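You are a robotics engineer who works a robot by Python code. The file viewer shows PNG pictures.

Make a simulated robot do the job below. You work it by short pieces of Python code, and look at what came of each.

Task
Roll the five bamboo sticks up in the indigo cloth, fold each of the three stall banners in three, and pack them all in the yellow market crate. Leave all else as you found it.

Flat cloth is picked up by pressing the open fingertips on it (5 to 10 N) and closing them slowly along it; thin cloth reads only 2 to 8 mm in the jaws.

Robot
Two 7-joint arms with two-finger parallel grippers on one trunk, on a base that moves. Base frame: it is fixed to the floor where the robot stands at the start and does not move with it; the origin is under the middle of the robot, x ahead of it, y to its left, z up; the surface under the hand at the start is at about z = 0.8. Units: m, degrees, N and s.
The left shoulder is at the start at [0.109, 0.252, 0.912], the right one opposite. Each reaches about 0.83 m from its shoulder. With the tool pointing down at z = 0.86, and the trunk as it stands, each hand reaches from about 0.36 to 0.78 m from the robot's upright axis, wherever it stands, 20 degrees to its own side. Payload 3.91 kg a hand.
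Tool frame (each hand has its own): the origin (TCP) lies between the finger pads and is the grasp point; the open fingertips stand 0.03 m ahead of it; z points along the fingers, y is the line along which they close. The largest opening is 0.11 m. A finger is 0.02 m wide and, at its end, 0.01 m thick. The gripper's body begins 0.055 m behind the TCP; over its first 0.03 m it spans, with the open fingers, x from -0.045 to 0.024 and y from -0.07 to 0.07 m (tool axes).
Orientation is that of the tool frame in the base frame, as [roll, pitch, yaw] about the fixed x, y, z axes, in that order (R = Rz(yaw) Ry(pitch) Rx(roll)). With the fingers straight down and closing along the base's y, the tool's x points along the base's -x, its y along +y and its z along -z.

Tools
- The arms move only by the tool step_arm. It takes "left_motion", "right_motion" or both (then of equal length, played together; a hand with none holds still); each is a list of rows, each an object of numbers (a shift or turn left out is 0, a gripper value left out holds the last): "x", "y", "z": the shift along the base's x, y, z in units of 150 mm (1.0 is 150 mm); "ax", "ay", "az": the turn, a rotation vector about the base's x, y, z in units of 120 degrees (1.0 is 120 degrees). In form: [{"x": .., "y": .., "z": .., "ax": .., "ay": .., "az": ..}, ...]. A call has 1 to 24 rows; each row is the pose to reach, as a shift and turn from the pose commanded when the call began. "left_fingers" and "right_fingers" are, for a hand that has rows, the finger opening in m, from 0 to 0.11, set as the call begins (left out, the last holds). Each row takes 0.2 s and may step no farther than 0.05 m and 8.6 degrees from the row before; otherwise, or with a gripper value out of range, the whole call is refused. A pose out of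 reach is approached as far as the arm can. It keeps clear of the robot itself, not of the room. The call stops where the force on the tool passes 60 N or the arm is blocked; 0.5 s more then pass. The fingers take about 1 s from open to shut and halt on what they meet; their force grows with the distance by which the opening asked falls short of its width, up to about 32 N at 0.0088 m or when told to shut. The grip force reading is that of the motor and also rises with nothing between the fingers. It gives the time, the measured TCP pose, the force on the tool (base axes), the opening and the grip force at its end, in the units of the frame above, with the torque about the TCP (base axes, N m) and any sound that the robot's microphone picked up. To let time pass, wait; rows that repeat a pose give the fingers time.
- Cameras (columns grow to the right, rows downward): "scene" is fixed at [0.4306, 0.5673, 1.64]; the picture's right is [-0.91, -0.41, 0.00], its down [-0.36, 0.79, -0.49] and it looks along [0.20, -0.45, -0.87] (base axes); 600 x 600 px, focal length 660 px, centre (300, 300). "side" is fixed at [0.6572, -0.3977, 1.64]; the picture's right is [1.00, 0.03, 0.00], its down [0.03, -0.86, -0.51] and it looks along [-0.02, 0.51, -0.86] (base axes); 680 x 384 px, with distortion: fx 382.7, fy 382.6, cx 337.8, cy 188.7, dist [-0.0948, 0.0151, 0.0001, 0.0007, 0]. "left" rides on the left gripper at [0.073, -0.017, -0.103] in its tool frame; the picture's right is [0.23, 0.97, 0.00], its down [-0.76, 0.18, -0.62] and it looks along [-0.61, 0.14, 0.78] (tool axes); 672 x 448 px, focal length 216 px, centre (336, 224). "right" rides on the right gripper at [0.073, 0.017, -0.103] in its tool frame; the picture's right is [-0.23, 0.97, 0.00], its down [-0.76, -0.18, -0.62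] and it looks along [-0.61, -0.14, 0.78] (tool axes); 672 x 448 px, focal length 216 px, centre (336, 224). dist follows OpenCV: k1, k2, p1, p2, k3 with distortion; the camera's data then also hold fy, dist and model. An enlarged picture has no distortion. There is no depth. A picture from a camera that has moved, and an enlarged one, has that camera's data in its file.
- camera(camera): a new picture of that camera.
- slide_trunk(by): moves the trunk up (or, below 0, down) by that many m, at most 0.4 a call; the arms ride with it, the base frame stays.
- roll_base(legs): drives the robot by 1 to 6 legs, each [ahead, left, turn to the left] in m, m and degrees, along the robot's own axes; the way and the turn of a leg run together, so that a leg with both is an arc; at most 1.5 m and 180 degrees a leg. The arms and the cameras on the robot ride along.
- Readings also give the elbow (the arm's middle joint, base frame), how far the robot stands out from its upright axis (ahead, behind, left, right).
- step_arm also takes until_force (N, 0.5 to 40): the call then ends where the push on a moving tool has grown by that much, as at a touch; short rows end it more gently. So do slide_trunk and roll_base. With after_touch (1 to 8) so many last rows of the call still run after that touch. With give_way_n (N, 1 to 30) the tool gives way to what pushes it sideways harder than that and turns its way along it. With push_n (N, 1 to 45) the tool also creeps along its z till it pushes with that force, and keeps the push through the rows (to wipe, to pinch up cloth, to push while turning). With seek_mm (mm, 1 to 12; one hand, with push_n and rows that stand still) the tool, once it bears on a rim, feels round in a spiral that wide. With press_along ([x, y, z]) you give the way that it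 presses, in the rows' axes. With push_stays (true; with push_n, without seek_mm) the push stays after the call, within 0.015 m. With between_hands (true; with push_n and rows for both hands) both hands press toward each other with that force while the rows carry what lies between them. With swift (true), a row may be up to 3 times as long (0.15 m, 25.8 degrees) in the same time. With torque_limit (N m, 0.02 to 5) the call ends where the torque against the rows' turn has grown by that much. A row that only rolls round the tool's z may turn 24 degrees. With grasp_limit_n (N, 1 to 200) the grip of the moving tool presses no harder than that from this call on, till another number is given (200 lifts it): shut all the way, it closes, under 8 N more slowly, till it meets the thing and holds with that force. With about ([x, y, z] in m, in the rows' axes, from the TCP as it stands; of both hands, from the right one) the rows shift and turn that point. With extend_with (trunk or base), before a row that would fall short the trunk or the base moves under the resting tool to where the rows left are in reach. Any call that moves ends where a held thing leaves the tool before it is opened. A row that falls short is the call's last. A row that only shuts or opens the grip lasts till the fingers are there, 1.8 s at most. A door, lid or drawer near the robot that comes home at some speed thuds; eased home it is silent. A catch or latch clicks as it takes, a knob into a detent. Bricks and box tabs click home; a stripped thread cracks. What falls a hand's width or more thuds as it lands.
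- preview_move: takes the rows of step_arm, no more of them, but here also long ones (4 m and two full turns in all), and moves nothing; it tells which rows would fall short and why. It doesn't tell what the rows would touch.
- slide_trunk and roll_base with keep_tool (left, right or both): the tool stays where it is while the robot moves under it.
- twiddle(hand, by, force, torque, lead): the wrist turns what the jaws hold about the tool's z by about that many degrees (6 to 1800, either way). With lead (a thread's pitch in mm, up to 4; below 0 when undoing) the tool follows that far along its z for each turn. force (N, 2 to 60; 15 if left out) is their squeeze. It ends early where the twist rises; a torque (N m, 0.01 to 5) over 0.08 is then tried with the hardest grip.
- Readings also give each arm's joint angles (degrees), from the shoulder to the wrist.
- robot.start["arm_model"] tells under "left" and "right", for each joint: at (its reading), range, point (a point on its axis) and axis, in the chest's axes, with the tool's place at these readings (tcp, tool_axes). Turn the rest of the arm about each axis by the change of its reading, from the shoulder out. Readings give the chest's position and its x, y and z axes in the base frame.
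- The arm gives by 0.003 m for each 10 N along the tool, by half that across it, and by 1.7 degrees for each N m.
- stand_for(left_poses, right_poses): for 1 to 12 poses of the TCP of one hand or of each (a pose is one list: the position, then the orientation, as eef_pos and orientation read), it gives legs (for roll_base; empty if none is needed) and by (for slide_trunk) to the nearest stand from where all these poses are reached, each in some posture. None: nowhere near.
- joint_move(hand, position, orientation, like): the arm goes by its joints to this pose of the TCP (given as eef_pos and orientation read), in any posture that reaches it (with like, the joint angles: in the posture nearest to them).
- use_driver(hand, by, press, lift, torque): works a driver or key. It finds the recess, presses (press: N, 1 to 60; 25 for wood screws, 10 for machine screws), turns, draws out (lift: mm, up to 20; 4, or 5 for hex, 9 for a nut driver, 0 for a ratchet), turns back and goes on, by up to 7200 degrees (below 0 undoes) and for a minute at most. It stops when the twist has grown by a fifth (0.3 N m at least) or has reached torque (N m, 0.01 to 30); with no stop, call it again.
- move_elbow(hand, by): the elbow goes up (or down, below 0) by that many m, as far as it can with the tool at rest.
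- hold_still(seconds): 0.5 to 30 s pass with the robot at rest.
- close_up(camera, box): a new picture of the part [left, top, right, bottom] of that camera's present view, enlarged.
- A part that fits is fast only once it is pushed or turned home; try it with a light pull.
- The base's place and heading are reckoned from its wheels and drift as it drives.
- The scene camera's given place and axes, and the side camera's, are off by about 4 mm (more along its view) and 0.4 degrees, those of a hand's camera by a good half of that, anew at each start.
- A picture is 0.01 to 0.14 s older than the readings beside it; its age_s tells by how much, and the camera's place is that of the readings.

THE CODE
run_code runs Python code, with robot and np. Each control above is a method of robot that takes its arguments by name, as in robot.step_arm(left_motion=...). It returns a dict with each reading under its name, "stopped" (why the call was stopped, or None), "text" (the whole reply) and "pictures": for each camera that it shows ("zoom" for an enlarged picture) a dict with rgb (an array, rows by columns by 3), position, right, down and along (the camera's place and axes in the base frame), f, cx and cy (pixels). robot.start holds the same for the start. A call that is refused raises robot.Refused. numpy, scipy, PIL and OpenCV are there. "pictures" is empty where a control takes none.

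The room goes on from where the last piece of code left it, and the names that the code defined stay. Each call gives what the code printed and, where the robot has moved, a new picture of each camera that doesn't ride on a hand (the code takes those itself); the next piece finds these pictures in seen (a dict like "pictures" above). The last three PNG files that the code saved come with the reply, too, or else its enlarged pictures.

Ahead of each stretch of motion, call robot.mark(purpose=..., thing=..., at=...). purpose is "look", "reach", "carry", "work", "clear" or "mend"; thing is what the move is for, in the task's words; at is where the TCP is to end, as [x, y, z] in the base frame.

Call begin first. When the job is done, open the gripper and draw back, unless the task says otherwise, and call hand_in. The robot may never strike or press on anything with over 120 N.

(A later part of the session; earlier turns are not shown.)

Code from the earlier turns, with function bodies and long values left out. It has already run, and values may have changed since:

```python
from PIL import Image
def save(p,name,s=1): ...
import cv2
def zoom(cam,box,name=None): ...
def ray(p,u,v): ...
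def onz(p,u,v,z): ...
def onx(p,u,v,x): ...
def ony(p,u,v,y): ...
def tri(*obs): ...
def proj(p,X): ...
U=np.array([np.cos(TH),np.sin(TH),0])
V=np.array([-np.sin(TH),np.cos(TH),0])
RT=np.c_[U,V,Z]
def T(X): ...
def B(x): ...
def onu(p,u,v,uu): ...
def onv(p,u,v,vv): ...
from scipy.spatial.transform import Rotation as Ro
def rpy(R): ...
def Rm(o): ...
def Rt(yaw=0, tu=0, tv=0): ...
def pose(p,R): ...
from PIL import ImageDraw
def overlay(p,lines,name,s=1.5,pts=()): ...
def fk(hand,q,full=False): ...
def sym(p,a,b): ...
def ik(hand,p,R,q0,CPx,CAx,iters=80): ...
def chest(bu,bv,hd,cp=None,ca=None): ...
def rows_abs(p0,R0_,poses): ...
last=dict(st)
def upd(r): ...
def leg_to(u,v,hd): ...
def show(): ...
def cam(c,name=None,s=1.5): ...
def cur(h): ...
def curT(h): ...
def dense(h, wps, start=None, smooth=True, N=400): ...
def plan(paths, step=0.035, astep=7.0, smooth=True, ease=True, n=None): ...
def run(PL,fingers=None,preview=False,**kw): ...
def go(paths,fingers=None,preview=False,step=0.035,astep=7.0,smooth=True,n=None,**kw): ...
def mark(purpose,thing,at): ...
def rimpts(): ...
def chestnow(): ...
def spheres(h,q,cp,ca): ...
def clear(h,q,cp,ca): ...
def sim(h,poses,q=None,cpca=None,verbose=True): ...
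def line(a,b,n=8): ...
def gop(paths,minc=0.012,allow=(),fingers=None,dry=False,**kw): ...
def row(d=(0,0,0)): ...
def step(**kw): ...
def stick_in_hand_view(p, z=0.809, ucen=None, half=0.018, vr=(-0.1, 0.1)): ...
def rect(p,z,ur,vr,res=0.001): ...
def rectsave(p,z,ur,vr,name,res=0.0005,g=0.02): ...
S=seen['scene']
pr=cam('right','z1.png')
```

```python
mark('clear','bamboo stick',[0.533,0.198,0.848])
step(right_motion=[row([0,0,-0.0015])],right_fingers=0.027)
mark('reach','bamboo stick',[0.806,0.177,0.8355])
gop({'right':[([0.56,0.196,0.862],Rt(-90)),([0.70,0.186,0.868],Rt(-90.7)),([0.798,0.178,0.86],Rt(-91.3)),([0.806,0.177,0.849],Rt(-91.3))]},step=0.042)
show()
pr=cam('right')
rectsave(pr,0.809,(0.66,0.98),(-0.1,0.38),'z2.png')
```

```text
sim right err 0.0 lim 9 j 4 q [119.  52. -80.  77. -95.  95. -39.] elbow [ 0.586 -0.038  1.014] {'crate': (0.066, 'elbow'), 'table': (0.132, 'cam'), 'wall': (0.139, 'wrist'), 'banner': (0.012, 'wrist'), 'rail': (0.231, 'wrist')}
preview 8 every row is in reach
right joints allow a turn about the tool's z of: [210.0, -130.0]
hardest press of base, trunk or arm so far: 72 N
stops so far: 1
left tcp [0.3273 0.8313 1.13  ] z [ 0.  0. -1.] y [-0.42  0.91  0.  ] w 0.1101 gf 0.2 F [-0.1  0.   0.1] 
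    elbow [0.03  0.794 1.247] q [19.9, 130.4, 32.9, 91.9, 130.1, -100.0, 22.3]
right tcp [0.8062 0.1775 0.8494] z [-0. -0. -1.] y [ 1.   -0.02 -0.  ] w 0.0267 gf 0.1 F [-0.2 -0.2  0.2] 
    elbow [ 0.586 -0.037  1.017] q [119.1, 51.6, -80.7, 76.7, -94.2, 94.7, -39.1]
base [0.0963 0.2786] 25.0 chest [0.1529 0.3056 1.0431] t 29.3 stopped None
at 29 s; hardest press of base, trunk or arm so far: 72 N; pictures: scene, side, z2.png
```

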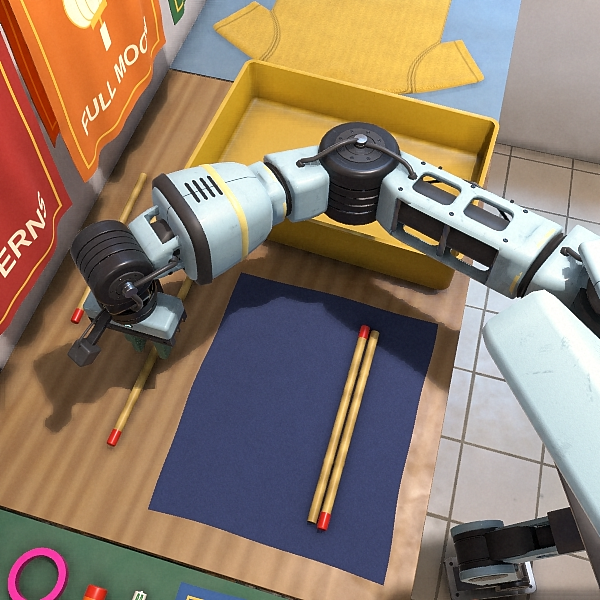

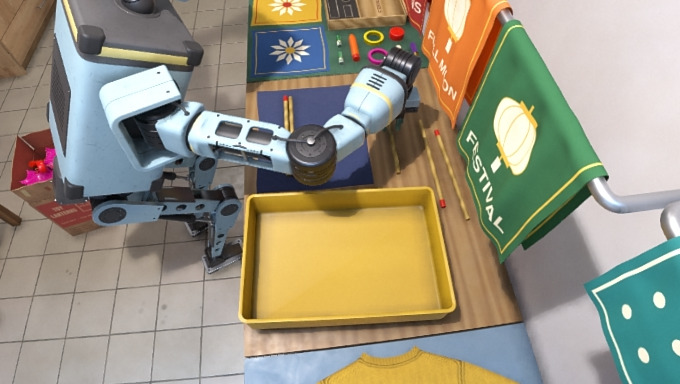

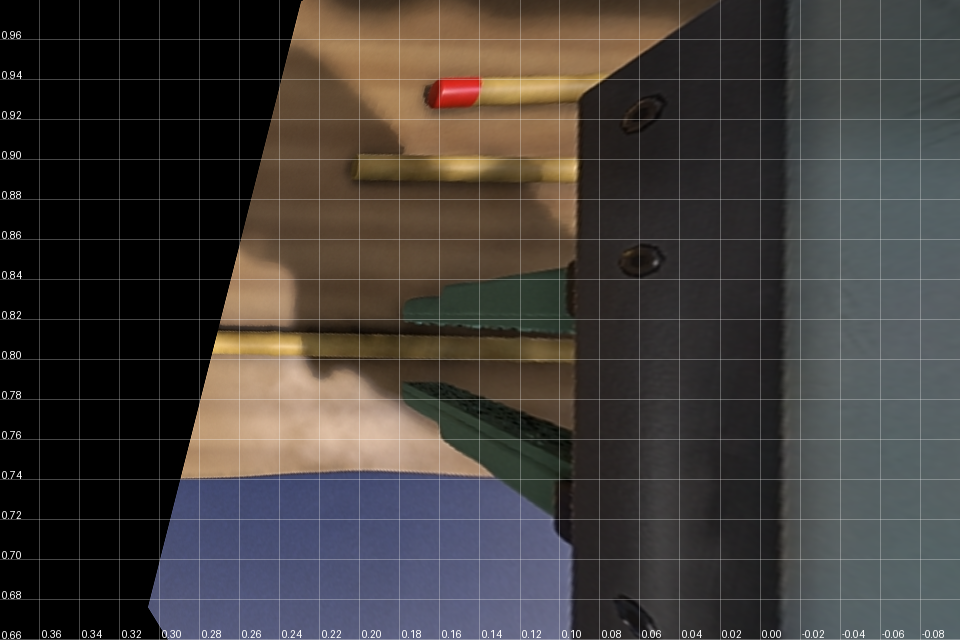

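```python
def grab_stick(p,R):
    gop({'right':[(p,R)]},n=2)
    step(right_motion=[row()],right_fingers=0.0,grasp_limit_n=15)
    print('grip',last['right_gripper_width'],last['right_grip_force'],last['right_force'])
    assert 0.009<last['right_gripper_width']<0.015
grab_stick([0.806,0.177,0.8355],Rt(-91.2))
mark('carry','bamboo stick onto the indigo cloth',[0.547,0.198,0.848])
gop({'right':[([0.795,0.178,0.853],Rt(-91)),([0.68,0.188,0.864],Rt(-90.5)),([0.56,0.197,0.857],Rt(-90)),([0.5468,0.198,0.8485],Rt(-90))]},step=0.04)
mark('clear','bamboo stick',[0.547,0.198,0.848])
step(right_motion=[row([0,0,-0.0005])],right_fingers=0.027)
mark('reach','bamboo stick',[0.894,0.065,0.8355])
gop({'right':[([0.575,0.19,0.86],Rt(-90)),([0.73,0.125,0.86],Rt(-90.4,2)),([0.87,0.072,0.852],Rt(-90.7,3)),([0.892,0.065,0.849],Rt(-90.7,3))]},step=0.042,minc=0.005)
show()
pr=cam('right')
rectsave(pr,0.809,(0.76,1.02),(-0.1,0.26),'z2.png')
```

```text
sim right err 0.0001 lim 21 j 6 q [118.  52. -81.  77. -95.  93. -39.] elbow [ 0.585 -0.038  1.012] {'crate': (0.064, 'elbow'), 'table': (0.118, 'cam'), 'wall': (0.139, 'wrist'), 'banner': (0.023, 'wrist'), 'rail': (0.247, 'wrist')}
preview 2 every row is in reach
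right joints allow a turn about the tool's z of: [210.0, -130.0]
hardest press of base, trunk or arm so far: 72 N
stops so far: 1
grip 0.0117 12.7 [0.1, -0.2, 0.2]
 sim right err 0.0 lim 8 j 4 q [116.  66. -80. 136. -90.  94.   6.] elbow [ 0.546 -0.11   1.015] {'crate': (0.07, 'elbow'), 'table': (0.131, 'cam'), 'wall': (0.153, 'wrist'), 'banner': (0.018, 'wrist'), 'rail': (0.238, 'wrist')}
preview 8 every row is in reach
right joints allow a turn about the tool's z of: [160.0, -170.0]
hardest press of base, trunk or arm so far: 72 N
stops so far: 1
 sim right err 0.0001 lim 11 j 4 q [120.  50. -79.  49. -98.  91. -66.] elbow [ 0.589 -0.03   1.02 ] {'crate': (0.072, 'elbow'), 'table': (0.133, 'cam'), 'wall': (0.063, 'wrist'), 'banner': (0.007, 'wrist'), 'rail': (0.232, 'wrist')}
preview 10 every row is in reach
right joints allow a turn about the tool's z of: [240.0, -100.0]
hardest press of base, trunk or arm so far: 72 N
stops so far: 1
left tcp [0.3272 0.8311 1.1301] z [ 0.  0. -1.] y [-0.42  0.91  0.  ] w 0.1101 gf 0.0 F [-0.1  0.1  0.3] 
    elbow [0.03  0.794 1.247] q [20.0, 130.5, 32.9, 91.9, 130.1, -100.1, 22.3]
right tcp [0.8922 0.0645 0.8492] z [ 0.05 -0.01 -1.  ] y [ 1.   -0.01  0.05] w 0.0267 gf 0.1 F [-0.  -0.1  0.2] 
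    elbow [ 0.59  -0.028  1.023] q [120.7, 50.1, -80.7, 48.6, -97.4, 91.2, -66.3]
base [0.0963 0.2786] 25.0 chest [0.1528 0.3055 1.0426] t 36.8 stopped None
at 37 s; hardest press of base, trunk or arm so far: 72 N; pictures: scene, side, z2.png
```

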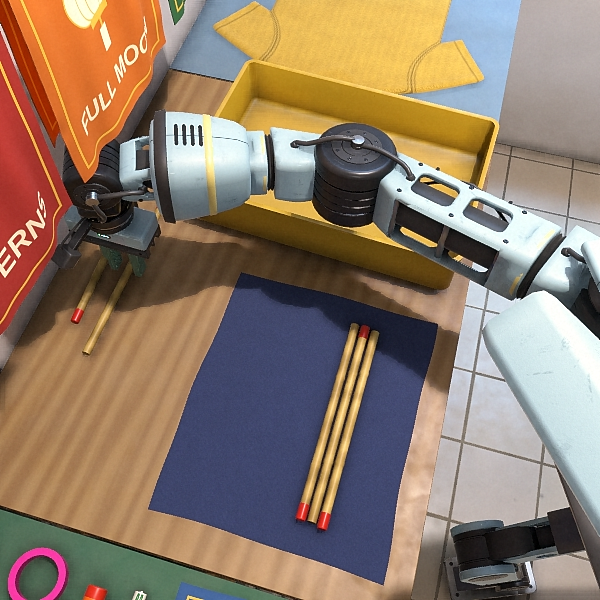

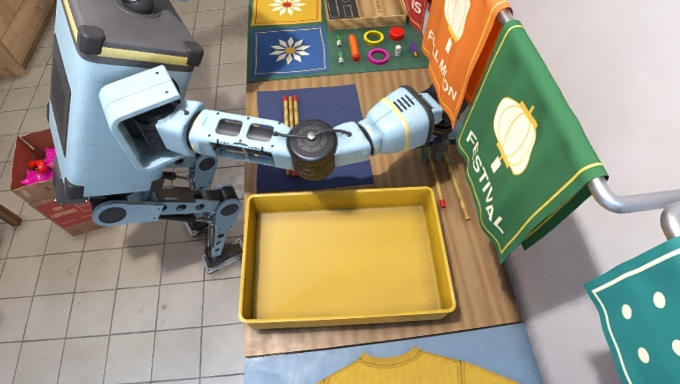

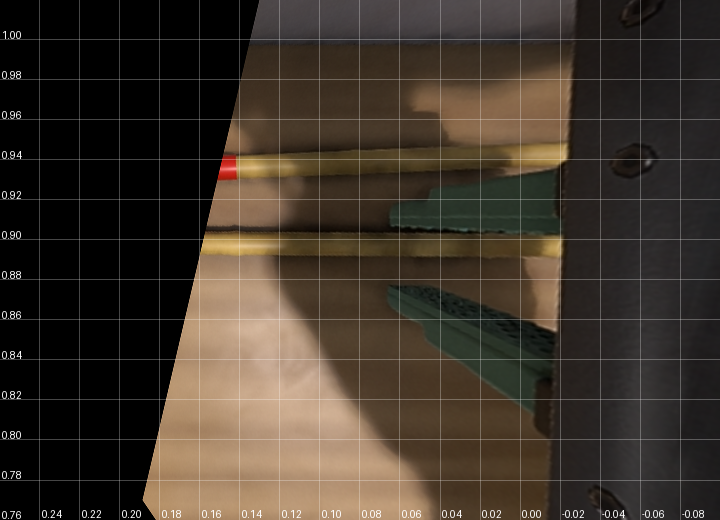

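```python
grab_stick([0.896,0.065,0.8358],Rt(-90.5,3))
mark('carry','bamboo stick onto the indigo cloth',[0.561,0.198,0.848])
gop({'right':[([0.885,0.072,0.85],Rt(-90.5,3)),([0.78,0.13,0.856],Rt(-90.3,2)),([0.66,0.18,0.862],Rt(-90,1)),([0.575,0.197,0.857],Rt(-90)),([0.5608,0.198,0.8487],Rt(-90))]},step=0.04,minc=0.005)
mark('clear','bamboo stick',[0.561,0.198,0.848])
step(right_motion=[row([0,0,-0.0005])],right_fingers=0.027)
mark('reach','bamboo stick',[0.937,0.026,0.837])
gop({'right':[([0.59,0.187,0.86],Rt(-90)),([0.75,0.11,0.858],Rt(-89,4)),([0.91,0.037,0.851],Rt(-88,8)),([0.935,0.026,0.849],Rt(-87.7,8))]},step=0.042,minc=0.005)
show()
pr=cam('right')
rectsave(pr,0.809,(0.76,1.02),(-0.1,0.26),'z2.png')
```

```text
sim right err 0.0001 lim 25 j 6 q [119.  49. -81.  47. -97.  89. -67.] elbow [ 0.591 -0.024  1.017] {'crate': (0.07, 'elbow'), 'table': (0.12, 'cam'), 'wall': (0.059, 'wrist'), 'banner': (0.018, 'fore'), 'rail': (0.243, 'fore')}
preview 2 every row is in reach
right joints allow a turn about the tool's z of: [240.0, -100.0]
hardest press of base, trunk or arm so far: 72 N
stops so far: 1
grip 0.0117 13.2 [-0.1, 0.0, 0.2]
 sim right err 0.0001 lim 10 j 4 q [116.  66. -80. 134. -90.  95.   3.] elbow [ 0.547 -0.109  1.014] {'crate': (0.074, 'elbow'), 'table': (0.132, 'cam'), 'wall': (0.072, 'wrist'), 'banner': (0.009, 'wrist'), 'rail': (0.232, 'wrist')}
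preview 11 every row is in reach
right joints allow a turn about the tool's z of: [160.0, -170.0]
hardest press of base, trunk or arm so far: 72 N
stops so far: 1
 sim right err 0.0001 lim 14 j 4 q [ 122.   44.  -78.   28. -101.   85.  -83.] elbow [0.601 0.008 1.026] {'crate': (0.073, 'elbow'), 'table': (0.133, 'cam'), 'wall': (0.037, 'wrist'), 'banner': (0.009, 'wrist'), 'rail': (0.234, 'wrist')}
preview 11 every row is in reach
right joints allow a turn about the tool's z of: [250.0, -90.0]
hardest press of base, trunk or arm so far: 72 N
stops so far: 1
left tcp [0.3274 0.8314 1.1299] z [ 0.  0. -1.] y [-0.42  0.91  0.  ] w 0.1101 gf 0.1 F [-0.2 -0.1  0. ] 
    elbow [0.03  0.795 1.247] q [19.9, 130.4, 32.9, 92.0, 130.1, -100.0, 22.3]
right tcp [0.9347 0.0253 0.8498] z [ 0.13  0.   -0.99] y [0.99 0.04 0.13] w 0.0267 gf 0.0 F [-0.1  0.   0.4] 
    elbow [0.601 0.013 1.028] q [121.7, 42.5, -78.3, 25.4, -100.9, 85.3, -84.3]
base [0.0963 0.2787] 25.0 chest [0.1529 0.3057 1.0436] t 45.5 stopped None
at 46 s; hardest press of base, trunk or arm so far: 72 N; pictures: scene, side, z2.png
```

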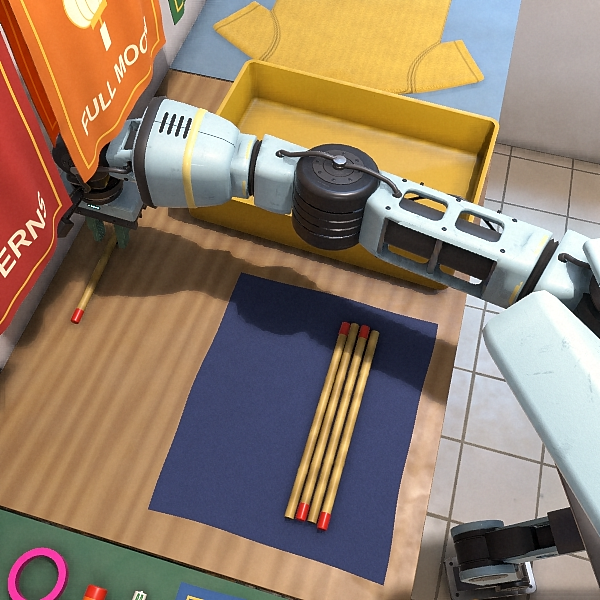

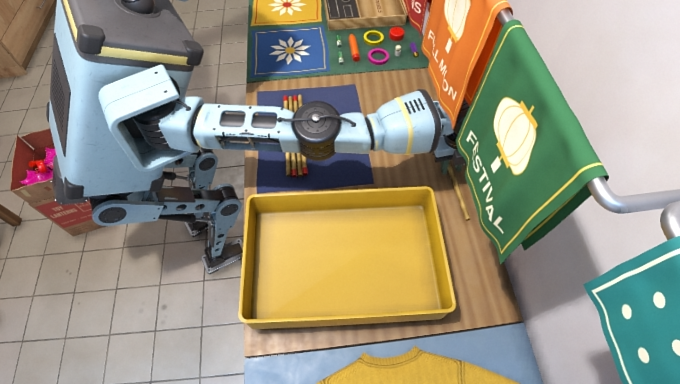

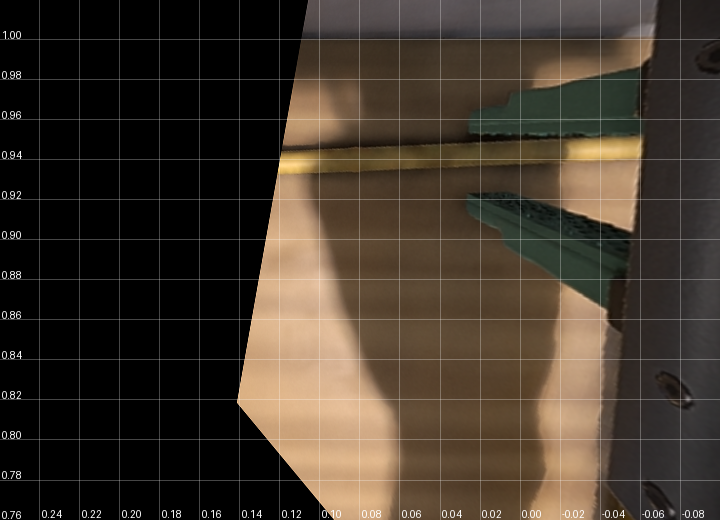

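```python
gop({'right':[([0.938,0.026,0.8358],Rt(-87.8,7))]},n=2,until_force=2.5)
print(curT('right'),last['right_force'])
step(right_motion=[row()],right_fingers=0.0,grasp_limit_n=15)
print('grip',last['right_gripper_width'],last['right_grip_force'],last['right_force'])
assert 0.009<last['right_gripper_width']<0.015
mark('carry','bamboo stick onto the indigo cloth',[0.575,0.198,0.848])
gop({'right':[([0.925,0.036,0.85],Rt(-88,7)),([0.80,0.125,0.856],Rt(-89,4)),([0.67,0.18,0.862],Rt(-90,1)),([0.59,0.197,0.857],Rt(-90)),([0.5748,0.198,0.8487],Rt(-90))]},step=0.04,minc=0.004)
print('grip',last['right_gripper_width'],last['right_grip_force'],last['right_force'])
mark('clear','bamboo stick',[0.575,0.198,0.848])
step(right_motion=[row([0,0,-0.0005])],right_fingers=0.027)
show()
```

```text
sim right err 0.0002 lim 14 j 4 q [ 121.   38.  -78.   16. -101.   84.  -89.] elbow [0.606 0.041 1.026] {'crate': (0.091, 'elbow'), 'table': (0.12, 'cam'), 'wall': (0.03, 'wrist'), 'banner': (0.018, 'fore'), 'rail': (0.241, 'fore')}
preview 2 every row is in reach
right joints allow a turn about the tool's z of: [260.0, -80.0]
hardest press of base, trunk or arm so far: 72 N
stops so far: 1
[0.938  0.0262 0.8359] [0.0, -0.3, 0.2]
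grip 0.012 12.4 [0.1, -0.2, -0.1]
 sim right err 0.0001 lim 13 j 4 q [114.  65. -77. 131. -91.  95.   0.] elbow [ 0.547 -0.108  1.01 ] {'crate': (0.072, 'elbow'), 'table': (0.132, 'cam'), 'wall': (0.044, 'wrist'), 'banner': (0.009, 'wrist'), 'rail': (0.232, 'wrist')}
preview 12 every row is in reach
right joints allow a turn about the tool's z of: [170.0, -170.0]
hardest press of base, trunk or arm so far: 72 N
stops so far: 1
grip 0.012 13.4 [-0.1, -0.2, -0.3]
left tcp [0.3274 0.8313 1.13  ] z [ 0.  0. -1.] y [-0.42  0.91  0.  ] w 0.1101 gf 0.1 F [ 0.1 -0.1  0.1] 
    elbow [0.03  0.794 1.247] q [20.0, 130.5, 32.9, 91.9, 130.1, -100.1, 22.3]
right tcp [0.5744 0.1978 0.8483] z [-0. -0. -1.] y [ 1.  0. -0.] w 0.027 gf 0.1 F [-0.2 -0.2 -0.1] 
    elbow [ 0.547 -0.108  1.012] q [115.3, 65.4, -78.7, 131.2, -90.5, 95.0, 0.6]
base [0.0963 0.2787] 25.0 chest [0.1531 0.3057 1.0426] t 51.8 stopped None
at 52 s; hardest press of base, trunk or arm so far: 72 N; pictures: scene, side
```

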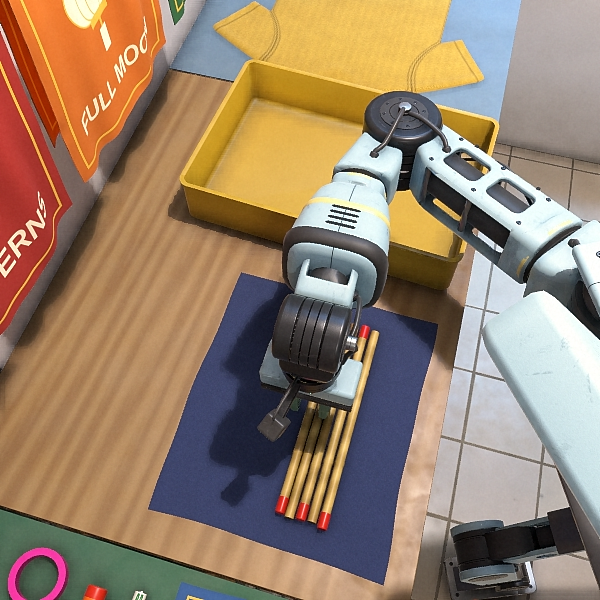

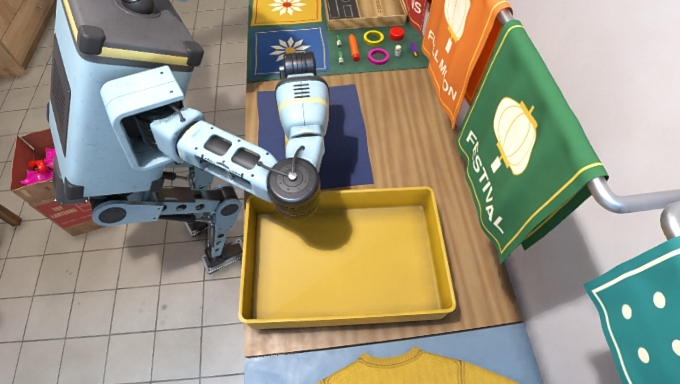

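```python
def chestz(bu,bv,hd,z):
    bow=34.0-54.8*(z-1.0436);x=0.0625-0.228*(z-1.0436)
    return chest(bu,bv,hd,np.array([x,0,z]),Ro.from_euler('y',bow,degrees=True).as_matrix())
QL=np.array([115,65,-80,130,90,-93,0.]);QR=np.array([115,65,-80,130,-90,93,0.])
def evalseq(seq,cpca,vc,half,lean=0,short=True):
    for h,sg,q0 in(('left',1,QL),('right',-1,QR)):
        f=lambda s:([s[0],vc+sg*half,s[1]],Rt(-90,s[2],-sg*lean))
        q,e=ik(h,B(f(seq[0])[0]),f(seq[0])[1],q0,*cpca,300)
        print(h,q.round(0),round(e,4))
        for a,b in zip(seq,seq[1:]):
            q,w,e=sim(h,line(f(a),f(b),10),q,cpca,verbose=False)
            el=clear(h,q,*cpca)[1]
            print('  ',b,q.round(0),'err',round(e,3),'elb',el.round(2),'crate',w['crate'][0],'tab',w['table'][0])
seq=[(0.45,0.835,0),(0.59,0.84,-10),(0.55,0.835,20),(0.56,0.835,-60),(0.60,0.835,20),(0.62,0.835,-60)]
for z in(1.0436,1.15,1.22):
  for bu in (0.06,0.12):
    print('=====',z,bu);evalseq(seq,chestz(bu,0.2,0,z),0.2,0.085)
```

```text
===== 1.0436 0.06
left [116.  30. -84. 124.  86. -96.   4.] 0.0
   (0.59, 0.84, -10) [118.  21. -82.  85.  93. -99. -26.] err 0.0 elb [0.46 0.55 1.  ] crate 0.294 tab 0.119
   (0.55, 0.835, 20) [119.  30. -88. 117.  66. -91.  -3.] err 0.0 elb [0.44 0.59 1.01] crate 0.29 tab 0.106
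   (0.56, 0.835, -60) [ 129.   -1. -134.   43.  160. -114.  -55.] err 0.014 elb [0.47 0.42 1.04] crate 0.277 tab 0.072
   (0.6, 0.835, 20) [ 165.    4. -146.  107.  103.  -34.   -6.] err 0.0 elb [0.41 0.46 1.23] crate 0.281 tab 0.09
   (0.62, 0.835, -60) [ 118.  -13. -141.    3.  162. -114.  -66.] err 0.076 elb [0.45 0.36 0.97] crate 0.287 tab 0.064
right [116.  30. -84. 124. -94.  96.   4.] 0.0
   (0.59, 0.84, -10) [118.  21. -82.  85. -87.  99. -26.] err 0.0 elb [ 0.46 -0.15  1.  ] crate 0.051 tab 0.118
   (0.55, 0.835, 20) [ 119.   30.  -88.  117. -114.   91.   -3.] err 0.0 elb [ 0.44 -0.19  1.01] crate 0.061 tab 0.117
   (0.56, 0.835, -60) [ 129.   -1. -134.   43.  -19.  114.  -56.] err 0.014 elb [ 0.47 -0.02  1.04] crate 0.046 tab 0.048
   (0.6, 0.835, 20) [ 165.    4. -146.  107.  -77.   34.   -6.] err 0.0 elb [ 0.41 -0.06  1.23] crate 0.092 tab 0.063
   (0.62, 0.835, -60) [ 118.  -13. -141.    3.  -18.  114.  -66.] err 0.076 elb [0.45 0.04 0.97] crate 0.054 tab 0.064
===== 1.0436 0.12
left [116.  29. -84. 135.  86. -96.  15.] 0.0001
   (0.59, 0.84, -10) [117.  26. -82. 101.  94. -99. -15.] err 0.0 elb [0.51 0.57 1.  ] crate 0.294 tab 0.119
   (0.55, 0.835, 20) [119.  30. -88. 129.  66. -95.   7.] err 0.0 elb [0.5  0.59 1.01] crate 0.29 tab 0.106
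   (0.56, 0.835, -60) [ 117.   16.  -96.   69.  137. -114.  -29.] err 0.0 elb [0.52 0.51 0.99] crate 0.277 tab 0.072
   (0.6, 0.835, 20) [ 134.   28. -104.  119.   73.  -78.    4.] err 0.0 elb [0.5  0.58 1.08] crate 0.281 tab 0.09
   (0.62, 0.835, -60) [ 129.   -1. -134.   43.  160. -114.  -55.] err 0.014 elb [0.53 0.42 1.04] crate 0.28 tab 0.072
right [116.  29. -84. 135. -94.  96.  15.] 0.0001
   (0.59, 0.84, -10) [117.  26. -82. 101. -86.  99. -15.] err 0.0 elb [ 0.51 -0.17  1.  ] crate 0.069 tab 0.118
   (0.55, 0.835, 20) [ 119.   30.  -88.  129. -114.   95.    7.] err 0.0 elb [ 0.5  -0.19  1.01] crate 0.069 tab 0.117
   (0.56, 0.835, -60) [117.  16. -96.  69. -43. 114. -29.] err 0.0 elb [ 0.52 -0.11  0.99] crate 0.022 tab 0.049
   (0.6, 0.835, 20) [ 134.   28. -104.  119. -107.   78.    4.] err 0.0 elb [ 0.5  -0.18  1.08] crate 0.043 tab 0.063
   (0.62, 0.835, -60) [ 129.   -1. -134.   43.  -20.  114.  -55.] err 0.014 elb [ 0.53 -0.02  1.04] crate 0.06 tab 0.048
===== 1.15 0.06
left [102.  29. -94. 116.  73. -86.  -2.] 0.0
   (0.59, 0.84, -10) [105.  18. -89.  75.  87. -89. -33.] err 0.0 elb [0.43 0.53 1.07] crate 0.294 tab 0.119
   (0.55, 0.835, 20) [105.  28. -97. 108.  55. -79.  -4.] err 0.0 elb [0.42 0.58 1.07] crate 0.29 tab 0.106
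   (0.56, 0.835, -60) [ 104.   -6. -115.   20.  134. -113.  -62.] err 0.06 elb [0.43 0.39 1.05] crate 0.281 tab 0.082
   (0.6, 0.835, 20) [ 141.    4. -145.   97.   84.  -35.    4.] err 0.029 elb [0.43 0.46 1.25] crate 0.283 tab 0.092
   (0.62, 0.835, -60) [ 104.  -12. -123.    4.  143. -114.  -68.] err 0.075 elb [0.42 0.36 1.05] crate 0.294 tab 0.099
right [ 102.   29.  -94.  116. -107.   86.   -2.] 0.0
   (0.59, 0.84, -10) [105.  18. -89.  75. -93.  89. -33.] err 0.0 elb [ 0.43 -0.13  1.07] crate 0.102 tab 0.118
   (0.55, 0.835, 20) [ 105.   28.  -97.  108. -125.   79.   -4.] err 0.0 elb [ 0.42 -0.18  1.07] crate 0.099 tab 0.117
   (0.56, 0.835, -60) [ 104.   -6. -115.   20.  -46.  113.  -62.] err 0.06 elb [0.43 0.01 1.05] crate 0.089 tab 0.062
   (0.6, 0.835, 20) [ 141.    4. -145.   97.  -96.   35.    4.] err 0.029 elb [ 0.43 -0.06  1.25] crate 0.103 tab 0.067
   (0.62, 0.835, -60) [ 104.  -12. -123.    4.  -37.  114.  -68.] err 0.075 elb [0.42 0.04 1.05] crate 0.113 tab 0.092
===== 1.15 0.12
left [101.  30. -96. 127.  70. -88.   8.] 0.0
   (0.59, 0.84, -10) [104.  24. -90.  91.  86. -88. -22.] err 0.0 elb [0.48 0.56 1.06] crate 0.294 tab 0.119
   (0.55, 0.835, 20) [104.  29. -99. 120.  51. -84.   5.] err 0.0 elb [0.47 0.59 1.06] crate 0.29 tab 0.106
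   (0.56, 0.835, -60) [ 102.    6. -103.   47.  128. -114.  -46.] err 0.001 elb [0.5  0.46 1.04] crate 0.277 tab 0.072
   (0.6, 0.835, 20) [ 121.   24. -116.  110.   61.  -67.    6.] err 0.0 elb [0.49 0.56 1.14] crate 0.281 tab 0.09
   (0.62, 0.835, -60) [ 106.   -7. -125.   20.  143. -112.  -63.] err 0.059 elb [0.49 0.39 1.05] crate 0.284 tab 0.081
right [ 101.   30.  -96.  127. -110.   88.    8.] 0.0
   (0.59, 0.84, -10) [104.  24. -90.  91. -94.  88. -22.] err 0.0 elb [ 0.48 -0.16  1.06] crate 0.099 tab 0.118
   (0.55, 0.835, 20) [ 104.   29.  -99.  120. -129.   84.    5.] err 0.0 elb [ 0.47 -0.19  1.06] crate 0.097 tab 0.117
   (0.56, 0.835, -60) [ 102.    6. -103.   47.  -52.  114.  -46.] err 0.001 elb [ 0.5  -0.06  1.04] crate 0.064 tab 0.049
   (0.6, 0.835, 20) [ 121.   24. -116.  110. -118.   66.    6.] err 0.0 elb [ 0.49 -0.16  1.14] crate 0.078 tab 0.063
   (0.62, 0.835, -60) [ 106.   -7. -125.   20.  -37.  112.  -63.] err 0.059 elb [0.49 0.01 1.05] crate 0.099 tab 0.062
===== 1.22 0.06
left [ 94.  27. -99. 107.  67. -78.  -7.] 0.0
   (0.59, 0.84, -10) [ 96.  13. -93.  62.  85. -82. -40.] err 0.0 elb [0.41 0.5  1.11] crate 0.294 tab 0.119
   (0.55, 0.835, 20) [  96.   25. -102.   98.   49.  -71.   -6.] err 0.0 elb [0.4  0.57 1.11] crate 0.29 tab 0.106
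   (0.56, 0.835, -60) [  92.  -12.  -91.    3.  104. -114.  -71.] err 0.051 elb [0.4  0.35 1.09] crate 0.289 tab 0.106
   (0.6, 0.835, 20) [ 109.  -22.  -84.    3.  102.  -87. -171.] err 0.423 elb [0.4  0.3  1.19] crate 0.202 tab 0.062
   (0.62, 0.835, -60) [  95.  -11.  -85.    3.   97. -114.  -72.] err 0.424 elb [0.41 0.36 1.11] crate 0.211 tab 0.078
right [  94.   27.  -99.  107. -113.   78.   -7.] 0.0
   (0.59, 0.84, -10) [ 96.  13. -93.  62. -95.  82. -40.] err 0.0 elb [ 0.41 -0.1   1.11] crate 0.118 tab 0.118
   (0.55, 0.835, 20) [  96.   25. -102.   98. -131.   71.   -6.] err 0.0 elb [ 0.4  -0.17  1.11] crate 0.114 tab 0.117
   (0.56, 0.835, -60) [ 92. -12. -92.   3. -76. 114. -71.] err 0.051 elb [0.4  0.05 1.09] crate 0.116 tab 0.086
   (0.6, 0.835, 20) [ 109.  -22.  -84.    3.  -78.   87. -171.] err 0.423 elb [0.4  0.1  1.19] crate 0.123 tab 0.089
   (0.62, 0.835, -60) [ 95. -11. -85.   3. -83. 114. -72.] err 0.425 elb [0.41 0.04 1.11] crate 0.126 tab 0.104
===== 1.22 0.12
left [  92.   29. -101.  118.   62.  -81.    3.] 0.0
   (0.59, 0.84, -10) [ 96.  20. -95.  81.  83. -81. -28.] err 0.0 elb [0.47 0.54 1.11] crate 0.294 tab 0.119
   (0.55, 0.835, 20) [  95.   27. -104.  110.   44.  -76.    3.] err 0.0 elb [0.45 0.58 1.1 ] crate 0.29 tab 0.106
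   (0.56, 0.835, -60) [  89.  -13. -106.    3.  118. -114.  -70.] err 0.014 elb [0.44 0.35 1.07] crate 0.281 tab 0.075
   (0.6, 0.835, 20) [144. -22. 146. 133. 163.  27. -19.] err 1.329 elb [0.45 0.34 1.35] crate 0.187 tab -0.036
   (0.62, 0.835, -60) [ 92. -14. 146.   3.  39. 114. 105.] err 0.366 elb [0.45 0.39 1.06] crate 0.294 tab 0.099
right [  92.   29. -101.  118. -118.   81.    3.] 0.0
   (0.59, 0.84, -10) [ 96.  20. -95.  81. -97.  81. -28.] err 0.0 elb [ 0.47 -0.14  1.11] crate 0.115 tab 0.118
   (0.55, 0.835, 20) [  95.   27. -104.  110. -136.   76.    3.] err 0.0 elb [ 0.45 -0.18  1.1 ] crate 0.111 tab 0.117
   (0.56, 0.835, -60) [  89.  -14. -106.    3.  -63.  114.  -70.] err 0.014 elb [0.44 0.05 1.07] crate 0.096 tab 0.053
   (0.6, 0.835, 20) [ 35. -20. -11. 101. 159.  95. -83.] err 1.322 elb [0.25 0.07 0.91] crate 0.077 tab -0.034
   (0.62, 0.835, -60) [ 92. -15.  60.   3. 132. 111. -74.] err 0.071 elb [0.47 0.01 1.1 ] crate 0.085 tab 0.08
at 52 s; hardest press of base, trunk or arm so far: 72 N; pictures: none, as the robot has not moved
```

```python
def body(X):
    x,y,h=last['robot x, y, heading'];return Ro.from_euler('z',-h,degrees=True).apply(np.asarray(X)-[x,y,0])
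def onbodyy(p,u,v,yy):
    o,d=ray(p,u,v);ob=body(o);db=body(o+d)-ob;return ob+db*(yy-ob[1])/db[1]
D=seen['side'];S=seen['scene']
z1=zoom('side',[60,130,280,290],'z1.png')
z2=zoom('scene',[420,480,600,600],'z2.png')
for yy in(-0.125,-0.14):
    print(yy,[onbodyy(D,*a,yy) for a in[(108,212),(229,210),(240,208),(212,256),(72,192),(158,170)]])
print([onbodyy(S,*a,0.10) for a in[(452,540),(478,543)]])
```

```text
-0.125 [array([-0.1937, -0.125 ,  0.6671]), array([ 0.1216, -0.125 ,  0.3687]), array([ 0.1617, -0.125 ,  0.3455]), array([-0.0328, -0.125 ,  0.0936]), array([-0.2201, -0.125 ,  0.808 ]), array([-0.0042, -0.125 ,  0.7413])]
-0.14 [array([-0.1875, -0.14  ,  0.6858]), array([ 0.1217, -0.14  ,  0.3931]), array([ 0.1611, -0.14  ,  0.3704]), array([-0.0297, -0.14  ,  0.1233]), array([-0.2134, -0.14  ,  0.824 ]), array([-0.0016, -0.14  ,  0.7586])]
[array([0.5991, 0.1   , 2.1887]), array([0.631 , 0.1   , 2.2324])]
at 52 s; hardest press of base, trunk or arm so far: 72 N; pictures: z1.png, z2.png
```

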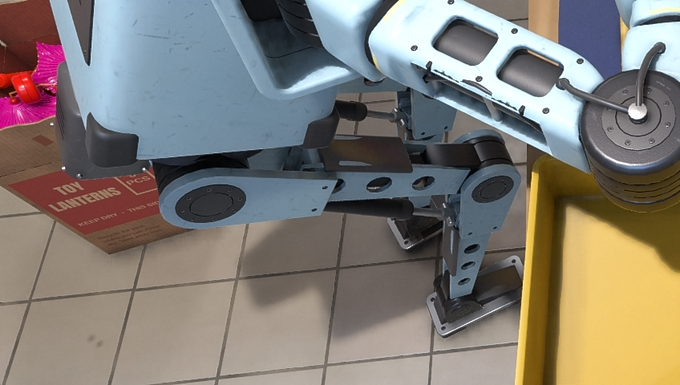

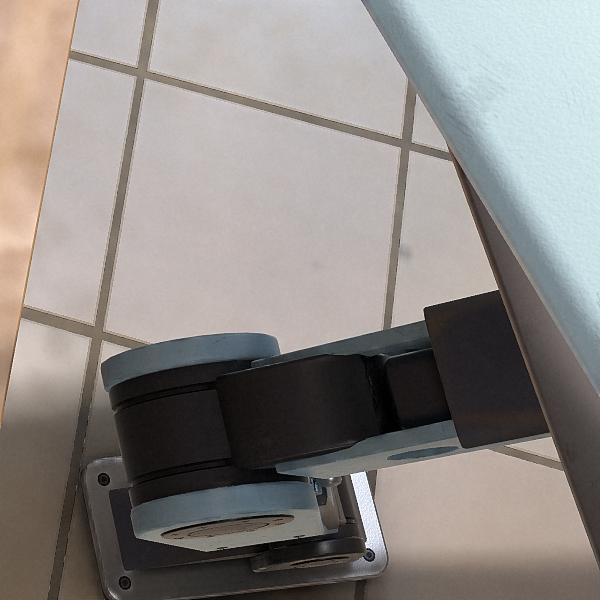

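```python
cpca=chestz(0.15,0.2,0,1.15)
qa=np.array([11,134,31,88,131,-97,18.])
def jpath(h,qa,qb,cpca,n=10):
    cp,ca=cpca;pa=T(ca@fk(h,qa)[0]+cp);pb=T(ca@fk(h,qb)[0]+cp)
    for t in np.linspace(0,1,n+1):
        q=qa+(qb-qa)*t;p,R,pts,_=fk(h,q);p=T(ca@p+cp);w=clear(h,q,cp,ca)
        d=(pb-pa)/np.linalg.norm(pb-pa);s=np.clip((p-pa)@d,0,np.linalg.norm(pb-pa))
        print(round(t,1),p.round(3),'dev',round(np.linalg.norm(p-pa-s*d),3),'z',(RT.T@ca@R)[:,2].round(2),'el',w[1].round(2),'ban',w[0]['banner'][0],'tab',w[0]['table'][0])
qb,e=ik('left',B([0.455,0.295,0.91]),Rt(-90),QL,*cpca,300);print(qb,e)
jpath('left',qa,qb,cpca)
seq=[(0.45,0.91,0),(0.45,0.835,0),(0.59,0.84,-10),(0.55,0.835,20),(0.56,0.835,-60),(0.58,0.835,20),(0.6,0.835,-55)]
evalseq(seq,cpca,0.2,0.09)
```

```text
[108.5122  31.4433 -89.6107 135.8048  80.9089 -92.6476  14.1262] 1.0397192274472956e-06
0.0 [0.595 0.602 1.232] dev 0.0 z [ 0.01  0.01 -1.  ] el [0.3  0.68 1.36] ban 0.256 tab 0.334
0.1 [0.559 0.674 1.191] dev 0.09 z [-0.   -0.03 -1.  ] el [0.26 0.72 1.33] ban 0.331 tab 0.334
0.2 [0.529 0.711 1.131] dev 0.162 z [-0.03 -0.11 -0.99] el [0.23 0.76 1.28] ban 0.386 tab 0.334
0.3 [0.513 0.711 1.062] dev 0.206 z [-0.07 -0.19 -0.98] el [0.22 0.78 1.22] ban 0.404 tab 0.334
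0.4 [0.511 0.676 0.999] dev 0.22 z [-0.11 -0.27 -0.96] el [0.23 0.78 1.16] ban 0.385 tab 0.289
0.5 [0.517 0.616 0.95 ] dev 0.205 z [-0.16 -0.32 -0.94] el [0.26 0.78 1.11] ban 0.337 tab 0.239
0.6 [0.523 0.539 0.922] dev 0.169 z [-0.2  -0.32 -0.93] el [0.3  0.76 1.07] ban 0.277 tab 0.207
0.7 [0.522 0.459 0.91 ] dev 0.122 z [-0.22 -0.28 -0.94] el [0.35 0.74 1.04] ban 0.232 tab 0.178
0.8 [0.508 0.386 0.909] dev 0.073 z [-0.19 -0.2  -0.96] el [0.41 0.7  1.04] ban 0.229 tab 0.171
0.9 [0.484 0.329 0.911] dev 0.031 z [-0.12 -0.11 -0.99] el [0.46 0.65 1.06] ban 0.265 tab 0.188
1.0 [0.455 0.295 0.91 ] dev 0.0 z [ 0. -0. -1.] el [0.5  0.6  1.09] ban 0.293 tab 0.193
left [108.  30. -90. 136.  81. -93.  16.] 0.0002
   (0.45, 0.835, 0) [101.  30. -98. 132.  68. -88.  13.] err 0.0 elb [0.49 0.59 1.05] crate 0.298 tab 0.118
   (0.59, 0.84, -10) [105.  27. -92.  99.  86. -87. -17.] err 0.0 elb [0.51 0.57 1.07] crate 0.299 tab 0.119
   (0.55, 0.835, 20) [ 104.   30. -101.  126.   50.  -86.   10.] err 0.0 elb [0.5  0.59 1.06] crate 0.295 tab 0.106
   (0.56, 0.835, -60) [  97.   13.  -92.   61.  121. -114.  -36.] err 0.0 elb [0.51 0.5  1.02] crate 0.282 tab 0.072
   (0.58, 0.835, 20) [ 108.   30. -103.  120.   53.  -81.    7.] err 0.0 elb [0.5  0.59 1.08] crate 0.286 tab 0.09
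   (0.6, 0.835, -55) [ 101.    8.  -95.   50.  119. -114.  -44.] err 0.0 elb [0.52 0.47 1.04] crate 0.286 tab 0.086
right [108.  30. -90. 136. -99.  93.  16.] 0.0002
   (0.45, 0.835, 0) [ 101.   30.  -98.  132. -112.   88.   13.] err 0.0 elb [ 0.49 -0.19  1.05] crate 0.096 tab 0.118
   (0.59, 0.84, -10) [105.  26. -92.  99. -94.  87. -17.] err 0.0 elb [ 0.51 -0.17  1.07] crate 0.098 tab 0.118
   (0.55, 0.835, 20) [ 104.   30. -101.  126. -130.   86.   10.] err 0.0 elb [ 0.5  -0.19  1.06] crate 0.096 tab 0.117
   (0.56, 0.835, -60) [ 97.  13. -92.  61. -59. 114. -36.] err 0.0 elb [ 0.51 -0.1   1.02] crate 0.046 tab 0.049
   (0.58, 0.835, 20) [ 108.   30. -103.  120. -127.   81.    7.] err 0.0 elb [ 0.5  -0.19  1.08] crate 0.058 tab 0.063
   (0.6, 0.835, -55) [101.   8. -95.  50. -61. 114. -44.] err 0.0 elb [ 0.52 -0.07  1.04] crate 0.067 tab 0.058
at 52 s; hardest press of base, trunk or arm so far: 72 N; pictures: none, as the robot has not moved
```

```python
mark('clear','bamboo sticks',curT('right')+[0,0,0.11])
r=upd(robot.slide_trunk(by=0.11));show()
print(last['chest axes'])
lg=leg_to(0.15,0.198,0);print(lg)
mark('reach','indigo cloth',curT('right'))
r=upd(robot.roll_base(legs=[lg],keep_tool='right'));print(r['text']);show()
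```

```text
left tcp [0.3276 0.8319 1.2393] z [-0.  0. -1.] y [-0.42  0.91  0.  ] w 0.1101 gf 0.0 F [ 0.1 -0.4  0. ] 
    elbow [0.031 0.784 1.359] q [9.2, 133.0, 33.6, 87.4, 130.7, -99.7, 20.1]
right tcp [0.5754 0.1977 0.9568] z [ 0.  0. -1.] y [ 1. -0. -0.] w 0.027 gf 0.0 F [-0.3 -0.2  0. ] 
    elbow [ 0.533 -0.096  1.059] q [86.9, 59.2, -53.3, 127.2, -95.7, 106.9, -2.3]
base [0.0964 0.2787] 25.0 chest [0.1349 0.2974 1.1475] t 53.7 stopped None
[[0.7463, 0.4921, -0.4482], [-0.5505, 0.8348, 0.0], [0.3741, 0.2467, 0.8939]]
[0.035106728071393874, -0.09109630114919147, -25.000000000000004]
t: 57.9
left_eef_pos: [0.4944, 0.6841, 1.2404]
left_orientation: [179.9, 0.0, -170.9]
left_force: [-0.1, -0.3, 0.1]
left_wrist_torque: [0.04, -0.01, 0.01]
left_gripper_width: 0.1101
left_grip_force: 0.0
left_joint angles: [9.3, 133.0, 33.6, 87.5, 130.7, -99.6, 20.2]
left_elbow: [0.1957, 0.7201, 1.3592]
right_eef_pos: [0.5413, 0.2843, 0.9573]
right_orientation: [-179.7, -0.1, 98.8]
right_force: [-0.2, -0.2, 0.1]
right_wrist_torque: [0.03, -0.02, 0.0]
right_gripper_width: 0.027
right_grip_force: 0.0
right_joint angles: [98.2, 11.1, -68.3, 103.6, -104.1, 110.9, -2.9]
right_elbow: [0.5429, -0.0061, 1.044]
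trunk travel left (down, up): [-0.402, 0.112]
robot x, y, heading: [0.1162, 0.2179, 9.6]
stands out: [0.5, 0.29, 0.56, 0.35]
chest position: [0.1636, 0.223, 1.1474]
chest axes: [[0.8821, 0.1459, -0.4478], [-0.163, 0.9866, 0.0004], [0.4419, 0.0726, 0.8941]]
hardest press of base, trunk or arm so far: 72 N
stops so far: 1
left tcp [0.5869 0.6066 1.2404] z [-0.  0. -1.] y [-0.02  1.    0.  ] w 0.1101 gf 0.0 F [-0.1 -0.3  0.1] 
    elbow [0.296 0.685 1.359] q [9.3, 133.0, 33.6, 87.5, 130.7, -99.6, 20.2]
right tcp [0.5763 0.2042 0.9573] z [-0.01  0.   -1.  ] y [ 1.    0.01 -0.01] w 0.027 gf 0.0 F [-0.2 -0.2  0.1] 
    elbow [ 0.536 -0.083  1.044] q [98.2, 11.1, -68.3, 103.6, -104.1, 110.9, -2.9]
base [0.1461 0.1991] 1.4 chest [0.1937 0.1974 1.1474] t 57.9 stopped None
at 58 s; hardest press of base, trunk or arm so far: 72 N; pictures: scene, side
```

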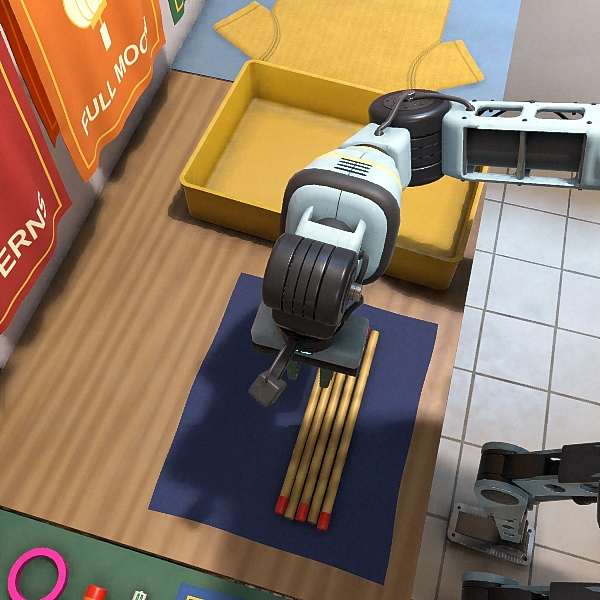

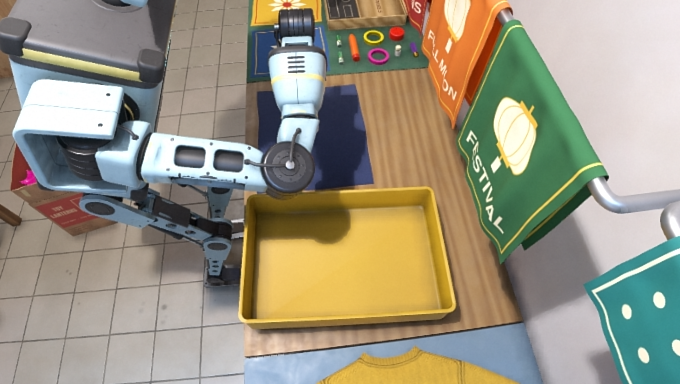

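```python
pr=cam('right')
rectsave(pr,0.804,(0.38,0.78),(-0.04,0.42),'z2.png')
seq=[(curT('right'),cur('right')[1]),([0.459,0.10,0.88],Rt(-90)),([0.459,0.10,0.834],Rt(-90)),([0.5,0.10,0.885],Rt(-90,-10)),([0.63,0.10,0.85],Rt(-90,-35)),([0.57,0.11,0.84],Rt(-90,10)),([0.58,0.11,0.84],Rt(-90,-60))]
q=None
for a,b in zip(seq,seq[1:]):
    print(b[0]);q,_,_=sim('right',line(a,b),q)
```

```text
[0.459, 0.1, 0.88]
 sim right err 0.0 lim 4 j 6 q [  84.   31.  -74.  136. -111.  108.    9.] elbow [ 0.477 -0.196  0.984] {'crate': (0.052, 'elbow'), 'table': (0.114, 'elbow'), 'wall': (0.383, 'wrist'), 'banner': (0.21, 'wrist'), 'rail': (0.29, 'wrist')}
[0.459, 0.1, 0.834]
 sim right err 0.0001 lim 7 j 6 q [  80.   32.  -78.  133. -119.  104.    5.] elbow [ 0.461 -0.203  0.966] {'crate': (0.028, 'elbow'), 'table': (0.096, 'elbow'), 'wall': (0.458, 'elbow'), 'banner': (0.308, 'elbow'), 'rail': (0.417, 'wrist')}
[0.5, 0.1, 0.885]
 sim right err 0.0 lim 8 j 6 q [  86.   31.  -70.  123. -100.  107.   -1.] elbow [ 0.484 -0.194  0.994] {'crate': (0.033, 'elbow'), 'table': (0.099, 'elbow'), 'wall': (0.412, 'wrist'), 'banner': (0.241, 'wrist'), 'rail': (0.354, 'wrist')}
[0.63, 0.1, 0.85]
 sim right err 0.0 lim 1 j 6 q [ 91.  16. -70.  69. -89. 114. -34.] elbow [ 0.518 -0.115  1.007] {'crate': (0.065, 'elbow'), 'table': (0.104, 'cam'), 'wall': (0.206, 'wrist'), 'banner': (0.081, 'wrist'), 'rail': (0.289, 'wrist')}
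[0.57, 0.11, 0.84]
 sim right err 0.0 lim 4 j 6 q [  86.   30.  -78.  119. -125.   98.   -6.] elbow [ 0.484 -0.192  0.992] {'crate': (0.063, 'elbow'), 'table': (0.11, 'cam'), 'wall': (0.229, 'wrist'), 'banner': (0.091, 'wrist'), 'rail': (0.29, 'wrist')}
[0.58, 0.11, 0.84]
 sim right err 0.0002 lim 1 j 6 q [ 97.  13. -93.  58. -57. 114. -38.] elbow [ 0.53  -0.091  1.027] {'crate': (0.045, 'fore'), 'table': (0.054, 'cam'), 'wall': (0.201, 'wrist'), 'banner': (0.122, 'wrist'), 'rail': (0.319, 'wrist')}
at 58 s; hardest press of base, trunk or arm so far: 72 N; pictures: z2.png
```

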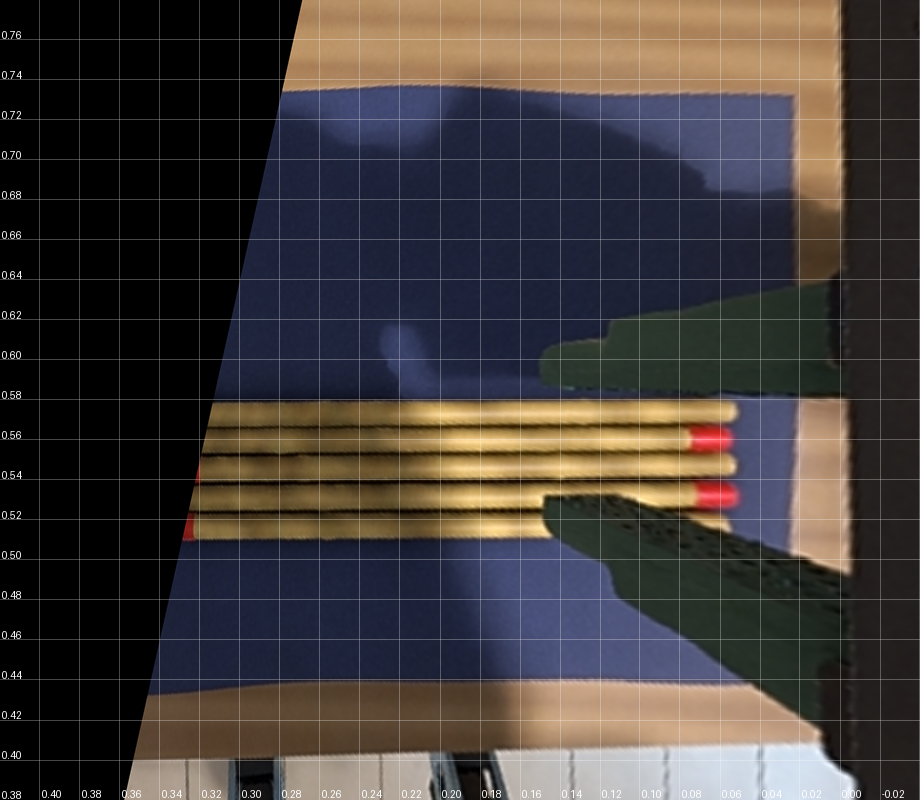

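```python
mark('reach','near edge of the indigo cloth',[0.459,0.10,0.87])
r=upd(robot.move_elbow(hand='right',by=0.08));print(r['text'].split('right_elbow')[1][:200])
gop({'right':[([0.49,0.125,0.92],Rt(-90)),([0.459,0.10,0.865],Rt(-90))]},fingers={'right':0.032},minc=0.04)
show()
cpca=chestnow()
qb,e=ik('left',B([0.459,0.30,0.90]),Rt(-90),np.array([108,31,-90,136,81,-93,14.]),*cpca,300);print(qb,e)
jpath('left',np.array(last['left_joint angles']),qb,cpca)
```

```text
: [0.5557, -0.0219, 1.12]
trunk travel left (down, up): [-0.402, 0.112]
robot x, y, heading: [0.1162, 0.218, 9.6]
stands out: [0.5, 0.29, 0.56, 0.36]
chest position: [0.1639, 0.2237, 1.1466]
chest axe
 sim right err 0.0 lim 8 j 4 q [ 103.   33.  -94.  136. -107.   90.   14.] elbow [ 0.506 -0.205  1.063] {'crate': (0.12, 'fore'), 'table': (0.148, 'cam'), 'wall': (0.381, 'fore'), 'banner': (0.208, 'fore'), 'rail': (0.285, 'wrist')}
preview 7 every row is in reach
right joints allow a turn about the tool's z of: [170.0, -190.0]
hardest press of base, trunk or arm so far: 72 N
stops so far: 1
left tcp [0.5872 0.6071 1.24  ] z [ 0.  0. -1.] y [-0.02  1.    0.  ] w 0.1101 gf 0.0 F [-0.3 -0.3  0.2] 
    elbow [0.297 0.685 1.359] q [9.4, 133.0, 33.7, 87.3, 130.7, -99.8, 20.1]
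right tcp [0.4589 0.0994 0.8652] z [-0.    0.01 -1.  ] y [ 1.  0. -0.] w 0.0318 gf 0.1 F [-0.  -0.2  0. ] 
    elbow [ 0.504 -0.207  1.063] q [102.4, 33.6, -94.2, 135.8, -106.9, 89.9, 13.8]
base [0.1461 0.1992] 1.4 chest [0.1942 0.198  1.1466] t 60.8 stopped None
[106.7356  31.7828 -90.8271 135.8203  79.7145 -91.8485  12.7519] 0.00018804800873849158
0.0 [0.587 0.607 1.24 ] dev 0.0 z [ 0.  0. -1.] el [0.3  0.68 1.36] ban 0.267 tab 0.331
0.1 [0.552 0.679 1.197] dev 0.091 z [-0.01 -0.04 -1.  ] el [0.25 0.72 1.32] ban 0.34 tab 0.331
0.2 [0.523 0.717 1.135] dev 0.163 z [-0.03 -0.11 -0.99] el [0.23 0.76 1.27] ban 0.394 tab 0.331
0.3 [0.508 0.717 1.064] dev 0.209 z [-0.07 -0.19 -0.98] el [0.21 0.78 1.21] ban 0.412 tab 0.331
0.4 [0.507 0.684 0.999] dev 0.223 z [-0.11 -0.26 -0.96] el [0.22 0.78 1.15] ban 0.392 tab 0.29
0.5 [0.516 0.624 0.948] dev 0.208 z [-0.15 -0.31 -0.94] el [0.25 0.78 1.1 ] ban 0.343 tab 0.238
0.6 [0.524 0.547 0.917] dev 0.172 z [-0.19 -0.31 -0.93] el [0.3  0.76 1.06] ban 0.282 tab 0.203
0.7 [0.524 0.466 0.904] dev 0.125 z [-0.21 -0.27 -0.94] el [0.35 0.74 1.04] ban 0.235 tab 0.175
0.8 [0.511 0.392 0.902] dev 0.075 z [-0.18 -0.2  -0.96] el [0.4  0.7  1.04] ban 0.228 tab 0.167
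0.9 [0.488 0.334 0.903] dev 0.032 z [-0.11 -0.1  -0.99] el [0.46 0.66 1.05] ban 0.263 tab 0.182
1.0 [0.459 0.3   0.9  ] dev 0.0 z [ 0.  0. -1.] el [0.5  0.61 1.09] ban 0.294 tab 0.183
at 61 s; hardest press of base, trunk or arm so far: 72 N; pictures: scene, side
```

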